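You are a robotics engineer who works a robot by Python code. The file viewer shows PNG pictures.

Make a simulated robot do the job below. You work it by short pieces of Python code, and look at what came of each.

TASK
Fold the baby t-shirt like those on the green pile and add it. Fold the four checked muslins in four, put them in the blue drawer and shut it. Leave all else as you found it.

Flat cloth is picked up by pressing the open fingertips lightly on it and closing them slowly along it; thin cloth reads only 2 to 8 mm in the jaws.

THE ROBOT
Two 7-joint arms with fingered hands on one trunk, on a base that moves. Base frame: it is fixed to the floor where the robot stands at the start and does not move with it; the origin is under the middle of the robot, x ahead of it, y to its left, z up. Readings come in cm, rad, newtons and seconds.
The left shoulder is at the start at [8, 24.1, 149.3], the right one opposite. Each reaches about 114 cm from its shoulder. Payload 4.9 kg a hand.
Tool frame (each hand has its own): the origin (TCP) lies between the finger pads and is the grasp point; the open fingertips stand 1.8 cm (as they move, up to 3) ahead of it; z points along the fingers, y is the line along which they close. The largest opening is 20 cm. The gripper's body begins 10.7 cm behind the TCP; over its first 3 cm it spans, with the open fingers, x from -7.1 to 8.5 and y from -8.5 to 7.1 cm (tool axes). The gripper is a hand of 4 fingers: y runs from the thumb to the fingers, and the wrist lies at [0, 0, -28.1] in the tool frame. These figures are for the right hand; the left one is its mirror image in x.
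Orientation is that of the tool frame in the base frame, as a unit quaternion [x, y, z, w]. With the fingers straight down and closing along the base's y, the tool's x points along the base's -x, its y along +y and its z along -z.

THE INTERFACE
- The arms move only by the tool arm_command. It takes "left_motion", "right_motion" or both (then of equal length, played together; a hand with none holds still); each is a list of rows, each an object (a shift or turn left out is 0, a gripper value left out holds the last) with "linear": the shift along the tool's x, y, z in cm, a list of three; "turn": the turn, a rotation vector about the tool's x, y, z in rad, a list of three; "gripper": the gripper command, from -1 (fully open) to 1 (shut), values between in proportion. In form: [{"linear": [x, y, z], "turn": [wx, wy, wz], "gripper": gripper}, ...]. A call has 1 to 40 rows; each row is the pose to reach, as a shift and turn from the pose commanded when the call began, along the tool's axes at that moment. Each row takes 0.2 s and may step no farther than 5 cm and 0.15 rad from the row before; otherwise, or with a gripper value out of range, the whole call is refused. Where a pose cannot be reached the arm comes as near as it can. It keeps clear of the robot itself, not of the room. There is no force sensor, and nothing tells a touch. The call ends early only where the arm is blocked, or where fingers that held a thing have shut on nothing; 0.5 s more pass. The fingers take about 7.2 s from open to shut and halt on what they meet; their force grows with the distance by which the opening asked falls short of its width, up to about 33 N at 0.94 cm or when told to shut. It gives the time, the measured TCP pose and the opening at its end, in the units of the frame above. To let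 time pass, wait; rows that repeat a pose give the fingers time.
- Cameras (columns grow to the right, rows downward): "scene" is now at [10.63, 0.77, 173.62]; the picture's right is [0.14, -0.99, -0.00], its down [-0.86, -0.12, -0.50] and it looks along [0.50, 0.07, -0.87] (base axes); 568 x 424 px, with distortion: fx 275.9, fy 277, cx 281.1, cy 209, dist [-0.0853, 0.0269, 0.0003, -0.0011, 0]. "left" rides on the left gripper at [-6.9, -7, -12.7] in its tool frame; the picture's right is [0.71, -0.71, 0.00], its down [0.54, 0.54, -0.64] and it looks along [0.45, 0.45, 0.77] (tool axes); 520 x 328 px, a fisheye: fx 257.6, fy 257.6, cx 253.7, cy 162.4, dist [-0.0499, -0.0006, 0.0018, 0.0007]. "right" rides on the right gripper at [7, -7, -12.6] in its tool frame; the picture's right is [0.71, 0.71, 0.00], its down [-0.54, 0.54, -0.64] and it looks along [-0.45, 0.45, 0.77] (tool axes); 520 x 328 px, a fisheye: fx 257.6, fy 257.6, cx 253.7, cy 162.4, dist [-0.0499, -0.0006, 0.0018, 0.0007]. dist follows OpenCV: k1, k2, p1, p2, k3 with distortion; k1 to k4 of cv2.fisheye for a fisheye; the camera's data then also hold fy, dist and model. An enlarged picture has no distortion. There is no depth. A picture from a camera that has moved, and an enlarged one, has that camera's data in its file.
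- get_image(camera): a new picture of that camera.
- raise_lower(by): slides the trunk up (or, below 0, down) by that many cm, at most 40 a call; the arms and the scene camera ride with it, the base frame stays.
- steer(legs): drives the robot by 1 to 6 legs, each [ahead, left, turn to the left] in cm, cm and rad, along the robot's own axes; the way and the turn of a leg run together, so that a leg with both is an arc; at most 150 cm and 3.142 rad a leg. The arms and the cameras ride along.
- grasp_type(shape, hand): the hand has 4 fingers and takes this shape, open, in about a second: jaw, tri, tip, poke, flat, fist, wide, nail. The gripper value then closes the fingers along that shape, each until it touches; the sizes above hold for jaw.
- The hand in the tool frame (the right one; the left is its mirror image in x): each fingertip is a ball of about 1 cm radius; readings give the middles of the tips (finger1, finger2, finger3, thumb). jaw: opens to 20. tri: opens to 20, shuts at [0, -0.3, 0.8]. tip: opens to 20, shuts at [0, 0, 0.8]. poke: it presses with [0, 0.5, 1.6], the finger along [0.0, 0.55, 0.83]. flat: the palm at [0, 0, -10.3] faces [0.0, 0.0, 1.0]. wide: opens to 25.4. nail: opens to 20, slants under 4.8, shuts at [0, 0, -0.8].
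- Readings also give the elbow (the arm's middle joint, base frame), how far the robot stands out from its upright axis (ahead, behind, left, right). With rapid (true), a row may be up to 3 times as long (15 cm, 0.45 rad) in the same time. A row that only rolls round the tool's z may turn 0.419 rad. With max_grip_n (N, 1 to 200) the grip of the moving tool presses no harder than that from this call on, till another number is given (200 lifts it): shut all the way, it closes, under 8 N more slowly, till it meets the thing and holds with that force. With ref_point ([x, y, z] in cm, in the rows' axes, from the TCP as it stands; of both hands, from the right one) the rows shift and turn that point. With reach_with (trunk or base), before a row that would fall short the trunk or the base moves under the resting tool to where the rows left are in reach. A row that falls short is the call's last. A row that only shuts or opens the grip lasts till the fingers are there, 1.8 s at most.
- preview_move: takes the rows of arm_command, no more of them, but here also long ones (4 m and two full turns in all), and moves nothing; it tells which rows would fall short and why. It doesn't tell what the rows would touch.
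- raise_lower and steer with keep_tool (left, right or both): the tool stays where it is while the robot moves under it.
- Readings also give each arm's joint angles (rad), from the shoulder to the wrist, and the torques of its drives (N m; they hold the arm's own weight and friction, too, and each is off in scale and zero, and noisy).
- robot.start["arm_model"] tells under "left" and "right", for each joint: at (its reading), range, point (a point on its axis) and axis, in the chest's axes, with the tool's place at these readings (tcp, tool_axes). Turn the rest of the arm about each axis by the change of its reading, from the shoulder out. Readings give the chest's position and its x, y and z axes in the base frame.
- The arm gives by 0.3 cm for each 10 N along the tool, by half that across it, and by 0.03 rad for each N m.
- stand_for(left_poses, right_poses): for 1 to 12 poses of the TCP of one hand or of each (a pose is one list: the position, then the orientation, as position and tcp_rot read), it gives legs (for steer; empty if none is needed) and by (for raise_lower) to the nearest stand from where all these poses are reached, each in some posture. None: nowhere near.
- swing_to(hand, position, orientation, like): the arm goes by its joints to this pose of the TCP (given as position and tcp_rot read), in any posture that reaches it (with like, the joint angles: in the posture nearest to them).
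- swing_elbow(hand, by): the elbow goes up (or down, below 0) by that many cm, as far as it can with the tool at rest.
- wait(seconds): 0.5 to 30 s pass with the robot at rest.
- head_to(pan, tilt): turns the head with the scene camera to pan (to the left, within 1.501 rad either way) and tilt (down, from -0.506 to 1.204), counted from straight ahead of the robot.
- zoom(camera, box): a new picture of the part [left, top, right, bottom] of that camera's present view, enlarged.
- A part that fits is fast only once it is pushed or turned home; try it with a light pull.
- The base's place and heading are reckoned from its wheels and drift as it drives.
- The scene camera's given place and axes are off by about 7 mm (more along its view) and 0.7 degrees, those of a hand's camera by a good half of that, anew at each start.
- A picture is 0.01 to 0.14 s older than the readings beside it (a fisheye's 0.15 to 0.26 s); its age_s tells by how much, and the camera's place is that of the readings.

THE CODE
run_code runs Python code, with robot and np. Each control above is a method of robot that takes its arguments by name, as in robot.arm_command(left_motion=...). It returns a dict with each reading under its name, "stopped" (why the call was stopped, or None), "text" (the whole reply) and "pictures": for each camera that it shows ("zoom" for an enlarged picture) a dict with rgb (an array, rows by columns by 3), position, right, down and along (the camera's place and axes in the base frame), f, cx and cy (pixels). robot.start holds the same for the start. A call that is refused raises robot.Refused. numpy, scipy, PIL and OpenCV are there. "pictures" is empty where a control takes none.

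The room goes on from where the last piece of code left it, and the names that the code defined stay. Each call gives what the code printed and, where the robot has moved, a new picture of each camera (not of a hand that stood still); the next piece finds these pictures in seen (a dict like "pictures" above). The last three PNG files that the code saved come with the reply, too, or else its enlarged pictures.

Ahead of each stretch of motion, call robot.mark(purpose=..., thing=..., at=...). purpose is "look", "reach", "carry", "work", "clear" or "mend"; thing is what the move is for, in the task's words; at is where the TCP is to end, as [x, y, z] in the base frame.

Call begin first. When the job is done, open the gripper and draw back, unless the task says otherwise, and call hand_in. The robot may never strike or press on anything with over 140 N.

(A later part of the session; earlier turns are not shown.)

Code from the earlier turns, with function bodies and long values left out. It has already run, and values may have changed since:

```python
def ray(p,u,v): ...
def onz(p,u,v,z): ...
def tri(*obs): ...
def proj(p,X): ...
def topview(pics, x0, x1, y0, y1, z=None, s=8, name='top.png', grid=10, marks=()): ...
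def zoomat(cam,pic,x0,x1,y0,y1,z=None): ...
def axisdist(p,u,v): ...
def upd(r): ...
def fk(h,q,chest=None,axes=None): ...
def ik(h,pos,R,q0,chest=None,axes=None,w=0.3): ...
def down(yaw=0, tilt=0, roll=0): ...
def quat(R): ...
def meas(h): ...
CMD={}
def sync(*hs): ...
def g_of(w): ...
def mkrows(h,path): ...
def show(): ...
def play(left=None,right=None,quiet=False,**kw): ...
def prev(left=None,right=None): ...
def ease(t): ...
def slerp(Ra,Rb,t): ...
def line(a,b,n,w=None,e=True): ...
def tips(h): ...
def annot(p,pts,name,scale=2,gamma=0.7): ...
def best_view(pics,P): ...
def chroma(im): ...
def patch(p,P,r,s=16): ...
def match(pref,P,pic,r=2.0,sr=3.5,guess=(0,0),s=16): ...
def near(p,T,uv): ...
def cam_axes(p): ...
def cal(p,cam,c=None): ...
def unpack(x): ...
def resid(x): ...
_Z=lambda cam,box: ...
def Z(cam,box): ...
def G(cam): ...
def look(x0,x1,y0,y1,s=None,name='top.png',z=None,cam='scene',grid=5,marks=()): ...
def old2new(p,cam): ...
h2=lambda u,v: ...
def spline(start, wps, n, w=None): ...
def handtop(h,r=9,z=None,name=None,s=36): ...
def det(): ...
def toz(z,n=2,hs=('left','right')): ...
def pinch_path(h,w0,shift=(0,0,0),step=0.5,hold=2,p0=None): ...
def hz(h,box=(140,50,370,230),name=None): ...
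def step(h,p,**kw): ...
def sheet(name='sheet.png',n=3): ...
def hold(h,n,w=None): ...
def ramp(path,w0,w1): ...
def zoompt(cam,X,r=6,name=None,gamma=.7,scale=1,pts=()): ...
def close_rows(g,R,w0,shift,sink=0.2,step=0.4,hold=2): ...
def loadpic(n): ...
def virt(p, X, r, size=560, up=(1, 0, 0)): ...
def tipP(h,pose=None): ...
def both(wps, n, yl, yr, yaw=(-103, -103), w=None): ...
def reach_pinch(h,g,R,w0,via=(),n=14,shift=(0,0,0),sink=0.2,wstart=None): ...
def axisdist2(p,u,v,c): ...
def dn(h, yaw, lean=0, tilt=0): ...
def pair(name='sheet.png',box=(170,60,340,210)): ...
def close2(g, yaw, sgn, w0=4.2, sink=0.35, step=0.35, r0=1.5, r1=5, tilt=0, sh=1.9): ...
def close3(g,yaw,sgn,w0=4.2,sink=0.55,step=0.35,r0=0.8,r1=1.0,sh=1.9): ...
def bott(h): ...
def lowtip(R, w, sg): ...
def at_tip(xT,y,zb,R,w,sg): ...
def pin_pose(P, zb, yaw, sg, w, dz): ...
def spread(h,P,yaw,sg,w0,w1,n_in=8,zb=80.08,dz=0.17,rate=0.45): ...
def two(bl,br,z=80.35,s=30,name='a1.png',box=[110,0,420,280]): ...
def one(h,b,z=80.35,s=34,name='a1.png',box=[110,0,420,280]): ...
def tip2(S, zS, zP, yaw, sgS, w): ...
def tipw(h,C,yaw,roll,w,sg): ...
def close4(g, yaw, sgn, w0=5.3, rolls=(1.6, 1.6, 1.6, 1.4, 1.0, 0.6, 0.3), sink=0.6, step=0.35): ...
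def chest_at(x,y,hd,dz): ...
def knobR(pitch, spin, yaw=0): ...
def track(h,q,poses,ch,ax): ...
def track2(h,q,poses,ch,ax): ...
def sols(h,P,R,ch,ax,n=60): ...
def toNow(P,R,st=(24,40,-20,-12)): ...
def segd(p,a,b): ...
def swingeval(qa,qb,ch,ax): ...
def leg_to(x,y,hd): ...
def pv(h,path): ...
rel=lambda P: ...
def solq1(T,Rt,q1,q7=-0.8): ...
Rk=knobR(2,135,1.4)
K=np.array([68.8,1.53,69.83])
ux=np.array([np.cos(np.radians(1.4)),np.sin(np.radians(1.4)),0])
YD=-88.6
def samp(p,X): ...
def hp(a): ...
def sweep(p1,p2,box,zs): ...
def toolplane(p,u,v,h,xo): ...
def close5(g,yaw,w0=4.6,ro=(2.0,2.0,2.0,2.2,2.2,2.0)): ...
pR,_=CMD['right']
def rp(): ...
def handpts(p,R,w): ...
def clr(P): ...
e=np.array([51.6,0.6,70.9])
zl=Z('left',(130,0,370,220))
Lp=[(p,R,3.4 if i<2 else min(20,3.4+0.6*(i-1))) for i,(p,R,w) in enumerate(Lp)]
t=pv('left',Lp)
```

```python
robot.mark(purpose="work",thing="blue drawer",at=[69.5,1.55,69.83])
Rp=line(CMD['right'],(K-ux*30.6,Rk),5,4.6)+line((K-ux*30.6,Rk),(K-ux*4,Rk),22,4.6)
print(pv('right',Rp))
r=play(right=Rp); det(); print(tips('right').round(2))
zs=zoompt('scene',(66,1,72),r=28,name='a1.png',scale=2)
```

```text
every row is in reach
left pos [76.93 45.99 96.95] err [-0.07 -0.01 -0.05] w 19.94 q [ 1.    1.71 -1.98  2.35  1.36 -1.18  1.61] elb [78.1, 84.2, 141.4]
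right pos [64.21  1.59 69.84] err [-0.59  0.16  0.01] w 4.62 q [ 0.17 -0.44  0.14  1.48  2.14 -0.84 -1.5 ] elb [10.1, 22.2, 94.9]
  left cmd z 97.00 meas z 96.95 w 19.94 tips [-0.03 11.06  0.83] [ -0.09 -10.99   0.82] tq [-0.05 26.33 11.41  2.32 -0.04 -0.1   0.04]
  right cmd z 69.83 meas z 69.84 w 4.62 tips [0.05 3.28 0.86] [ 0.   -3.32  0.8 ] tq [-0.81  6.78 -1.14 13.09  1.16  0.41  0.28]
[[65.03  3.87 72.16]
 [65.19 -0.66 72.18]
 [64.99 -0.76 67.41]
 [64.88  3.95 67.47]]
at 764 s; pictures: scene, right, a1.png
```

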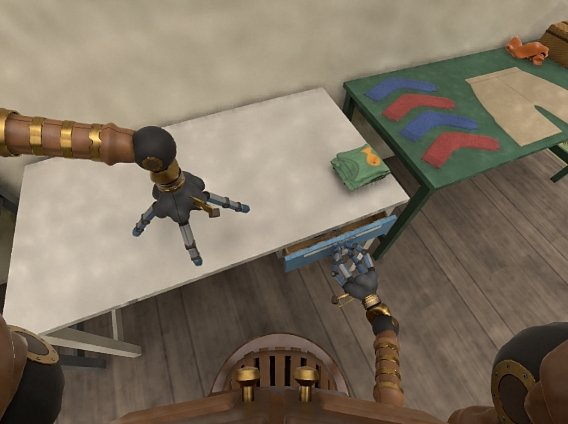

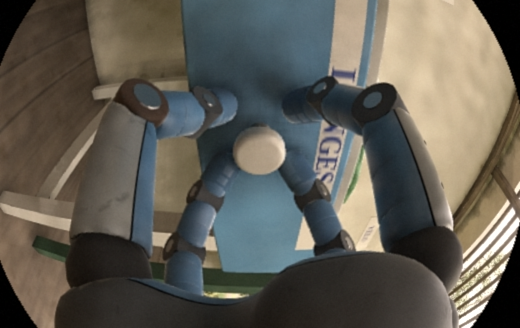

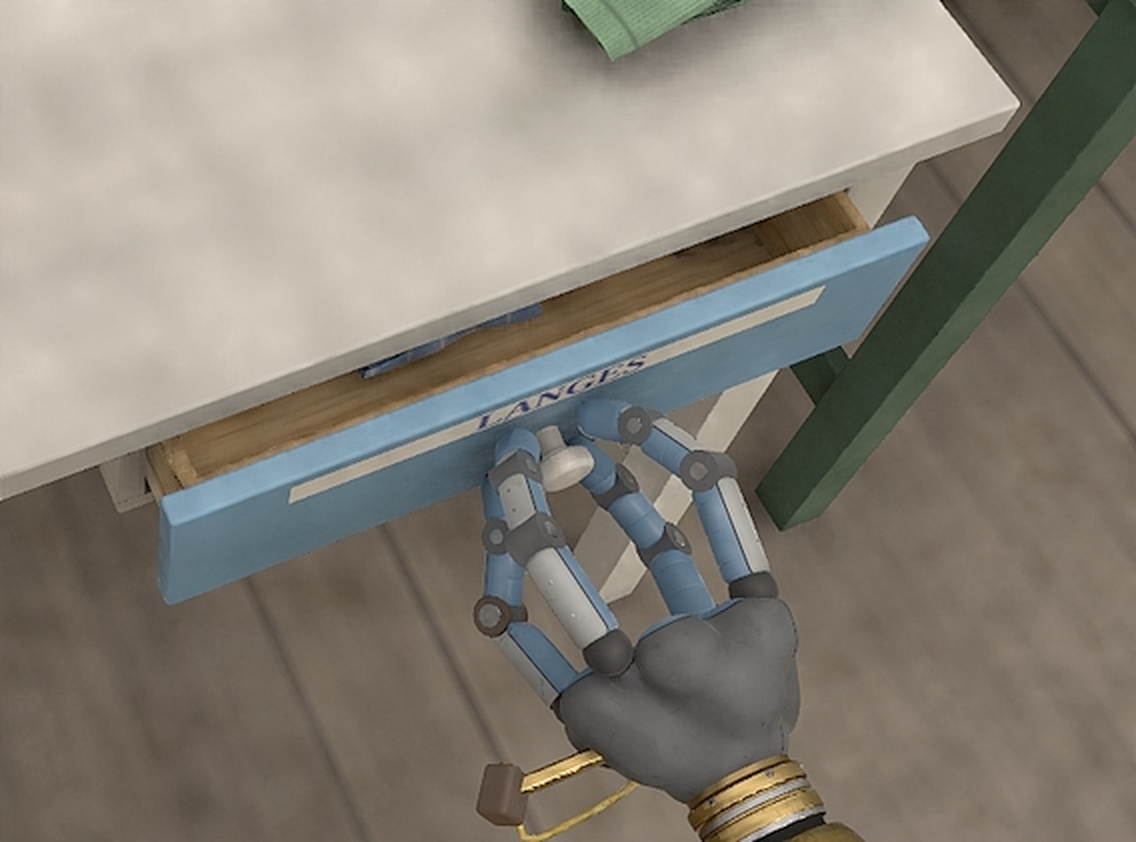

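```python
tgt=K+ux*1.3
r=play(right=line(CMD['right'],(tgt,Rk),9,4.6),quiet=True); CMD['right']=(tgt,Rk) if not r['stopped'] else CMD['right']
show(); det(); print(tips('right').round(2))
zs=zoompt('scene',(69,1,71),r=30,name='a1.png',scale=2); zr=zoompt('right',K,r=6,name='a2.png')
```

```text
SHORT ['right']
clock: 766.0
left_position: [76.87, 45.96, 96.97]
left_tcp_rot: [0.743, 0.67, 0.0, 0.003]
left_width: 19.94
left_shape: tip
left_fingertips: [[-14.52, 0.05, -1.26], [-0.03, 11.06, 0.83], [14.6, 0.0, -1.34], [-0.09, -10.99, 0.82]]
left_joint angles: [0.998, 1.705, -1.984, 2.351, 1.365, -1.182, 1.613]
left_joint torques: [-0.46, 25.72, 11.37, 1.94, 0.07, -0.06, 0.05]
left_elbow: [78.1, 84.1, 141.4]
right_position: [69.03, 1.71, 69.85]
right_tcp_rot: [0.657, 0.281, 0.65, 0.26]
right_width: 4.62
right_shape: jaw
right_fingertips: [[3.25, 0.07, 0.82], [-0.01, 3.21, 0.77], [-3.38, -0.04, 0.78], [0.0, -3.32, 0.8]]
right_joint angles: [0.188, -0.367, 0.072, 1.438, 2.145, -0.78, -1.506]
right_joint torques: [-2.72, 13.7, -3.39, 13.75, 0.93, 0.89, 0.2]
right_elbow: [13.1, 21.0, 93.8]
right joints allow a turn about the tool's z of: [4.887, -0.698]
trunk travel left (down, up): [-38.8, 45.2]
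robot x, y, heading: [24.58, 40.34, -0.352]
stands out: [59.0, 30.0, 68.0, 38.0]
chest position: [24.56, 40.41, 137.05]
chest axes: [[0.9392, -0.3433, -0.0002], [0.3433, 0.9392, -0.0005], [0.0004, 0.0004, 1.0]]
head pan, tilt: [0.0, 1.0]
left pos [76.87 45.96 96.97] err [-0.13 -0.04 -0.03] w 19.94 q [ 1.    1.71 -1.98  2.35  1.36 -1.18  1.61] elb [78.1, 84.1, 141.4]
right pos [69.03  1.71 69.85] err [-1.07  0.15  0.02] w 4.62 q [ 0.19 -0.37  0.07  1.44  2.15 -0.78 -1.51] elb [13.1, 21.0, 93.8]
left pos [76.87 45.96 96.97] err [-0.13 -0.04 -0.03] w 19.94 q [ 1.    1.71 -1.98  2.35  1.36 -1.18  1.61] elb [78.1, 84.1, 141.4]
right pos [69.03  1.71 69.85] err [-1.07  0.15  0.02] w 4.62 q [ 0.19 -0.37  0.07  1.44  2.15 -0.78 -1.51] elb [13.1, 21.0, 93.8]
  left cmd z 97.00 meas z 96.97 w 19.94 tips [-0.03 11.06  0.83] [ -0.09 -10.99   0.82] tq [-0.46 25.72 11.37  1.94  0.07 -0.06  0.05]
  right cmd z 69.83 meas z 69.85 w 4.62 tips [-0.01  3.21  0.77] [ 0.   -3.32  0.8 ] tq [-2.72 13.7  -3.39 13.75  0.93  0.89  0.2 ]
[[69.84  3.98 72.18]
 [69.9  -0.55 72.09]
 [69.82 -0.63 67.41]
 [69.73  4.08 67.49]]
at 766 s; pictures: scene, right, a1.png, a2.png
```

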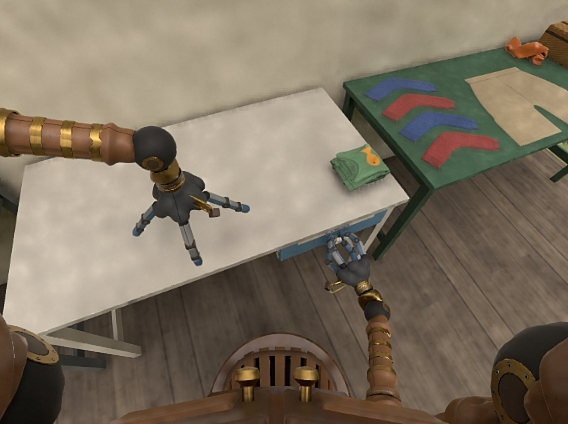

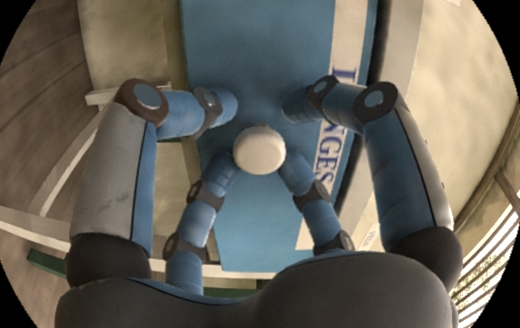

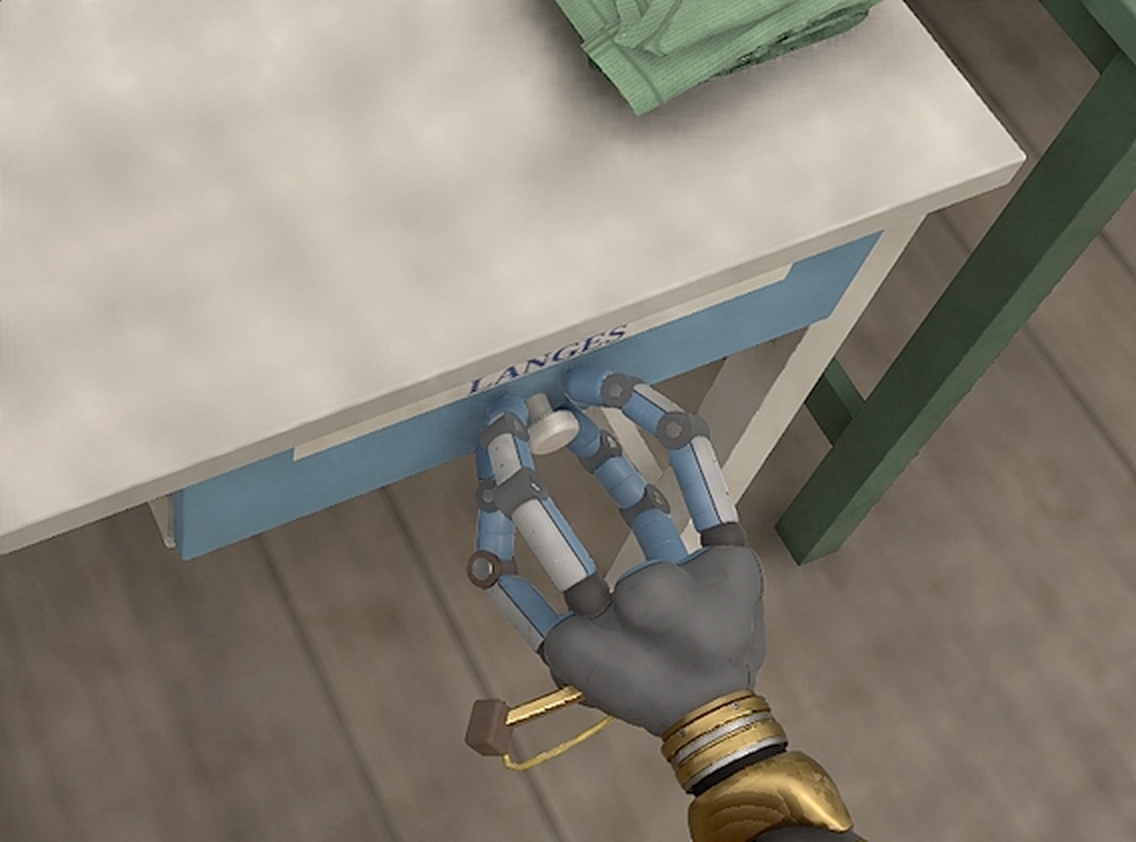

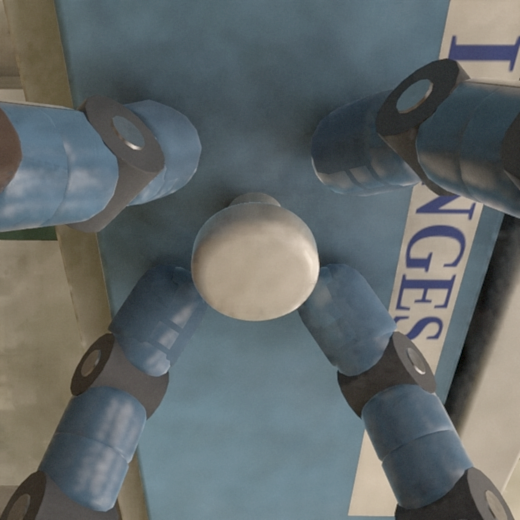

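```python
end=K-ux*19+[0,-1.5,2.5]
Rp=spline(CMD['right'],[(K-ux*5+[0,0.05,0],Rk),(end,Rk)],26,None)
Rp=[(p,R,4.6 if i<1 else min(20,4.6+0.62*i)) for i,(p,R,w) in enumerate(Rp)]
print([(round(p[0],1),round(w,1)) for p,R,w in Rp[:10]], pv('right',Rp))
robot.mark(purpose="clear",thing="blue drawer",at=[float(v) for v in end])
r=play(right=Rp)
zk=zoompt('scene',(68.6,1.5,70.3),r=8,name='a2.png')
zs=zoompt('scene',(78,-4,78),r=30,name='a1.png',scale=2)
zp=zoompt('scene',(87.5,-14.5,85),r=14,name='top.png',scale=2)
```

```text
[(np.float64(69.8), 4.6), (np.float64(69.3), 5.2), (np.float64(68.8), 5.8), (np.float64(68.1), 6.5), (np.float64(67.4), 7.1), (np.float64(66.6), 7.7), (np.float64(65.7), 8.3), (np.float64(64.8), 8.9), (np.float64(63.9), 9.6), (np.float64(62.9), 10.2)] every row is in reach
left pos [76.96 45.98 96.93] err [-0.04 -0.02 -0.07] w 19.94 q [ 1.    1.71 -1.98  2.35  1.36 -1.18  1.61] elb [78.0, 84.2, 141.4]
right pos [49.76 -0.47 72.33] err [-0.05 -0.04  0.  ] w 19.98 q [ 0.15 -0.65  0.34  1.61  2.16 -1.02 -1.44] elb [2.1, 25.2, 99.0]
at 772 s; pictures: scene, right, a2.png, a1.png, top.png
```

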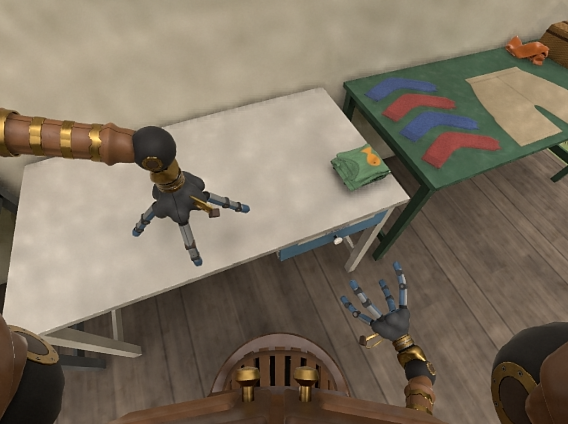

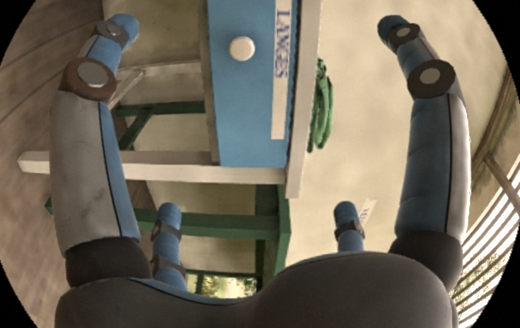

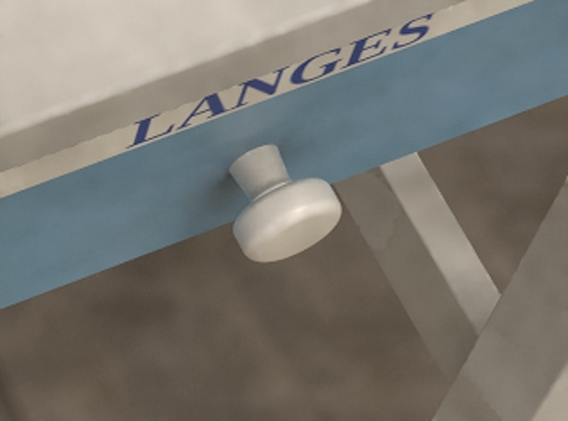

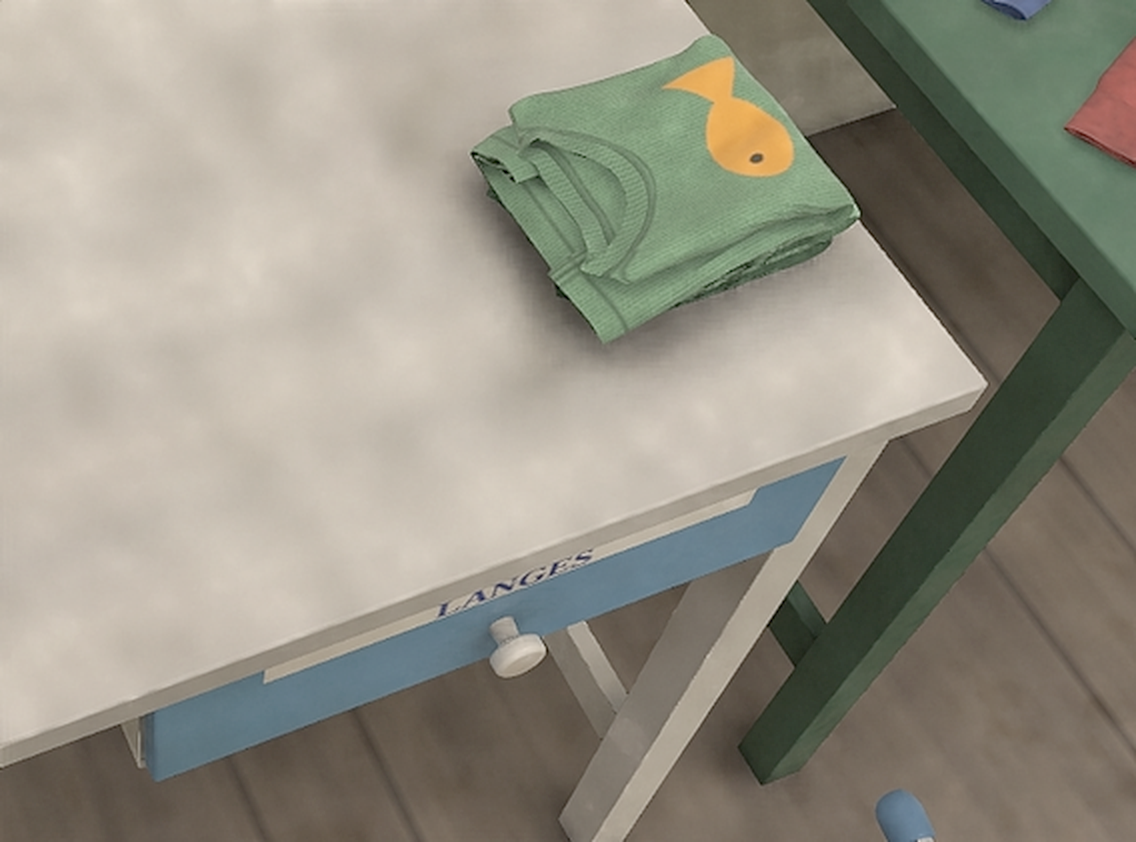

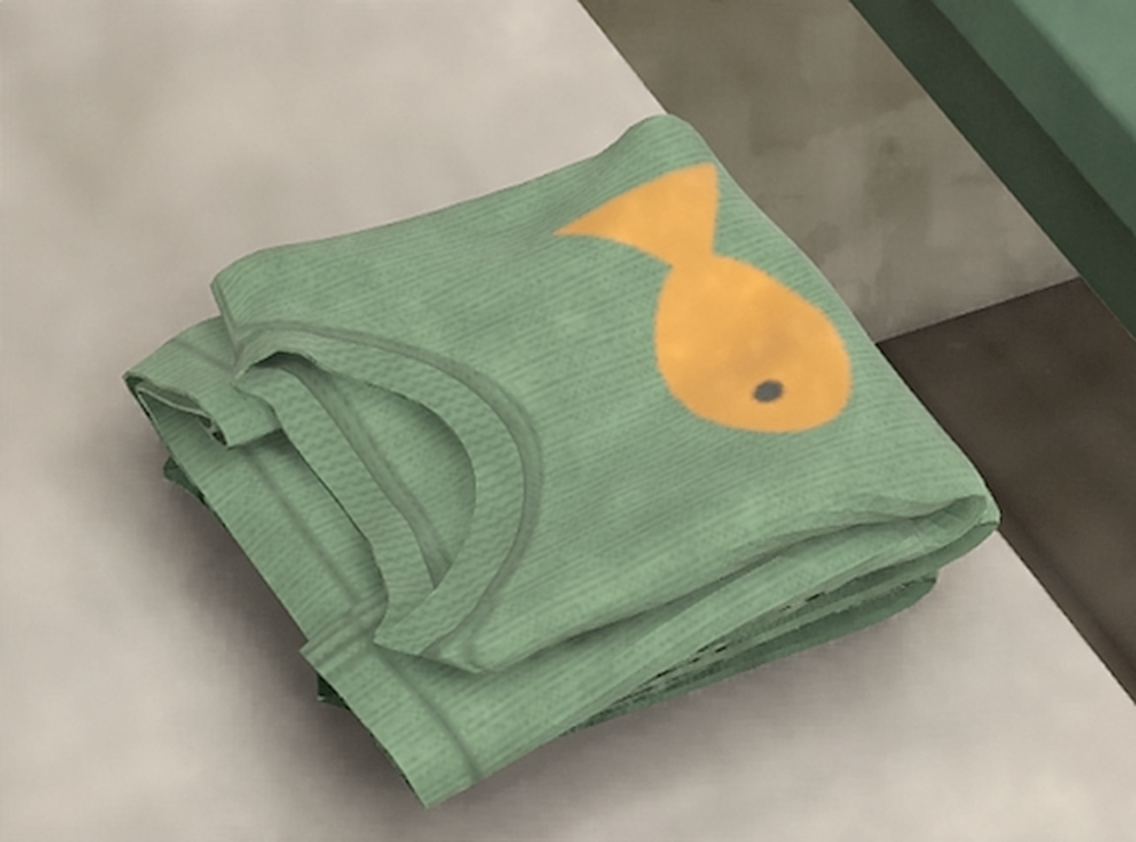

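Request:
hand_in()

```text
Handed in.
```

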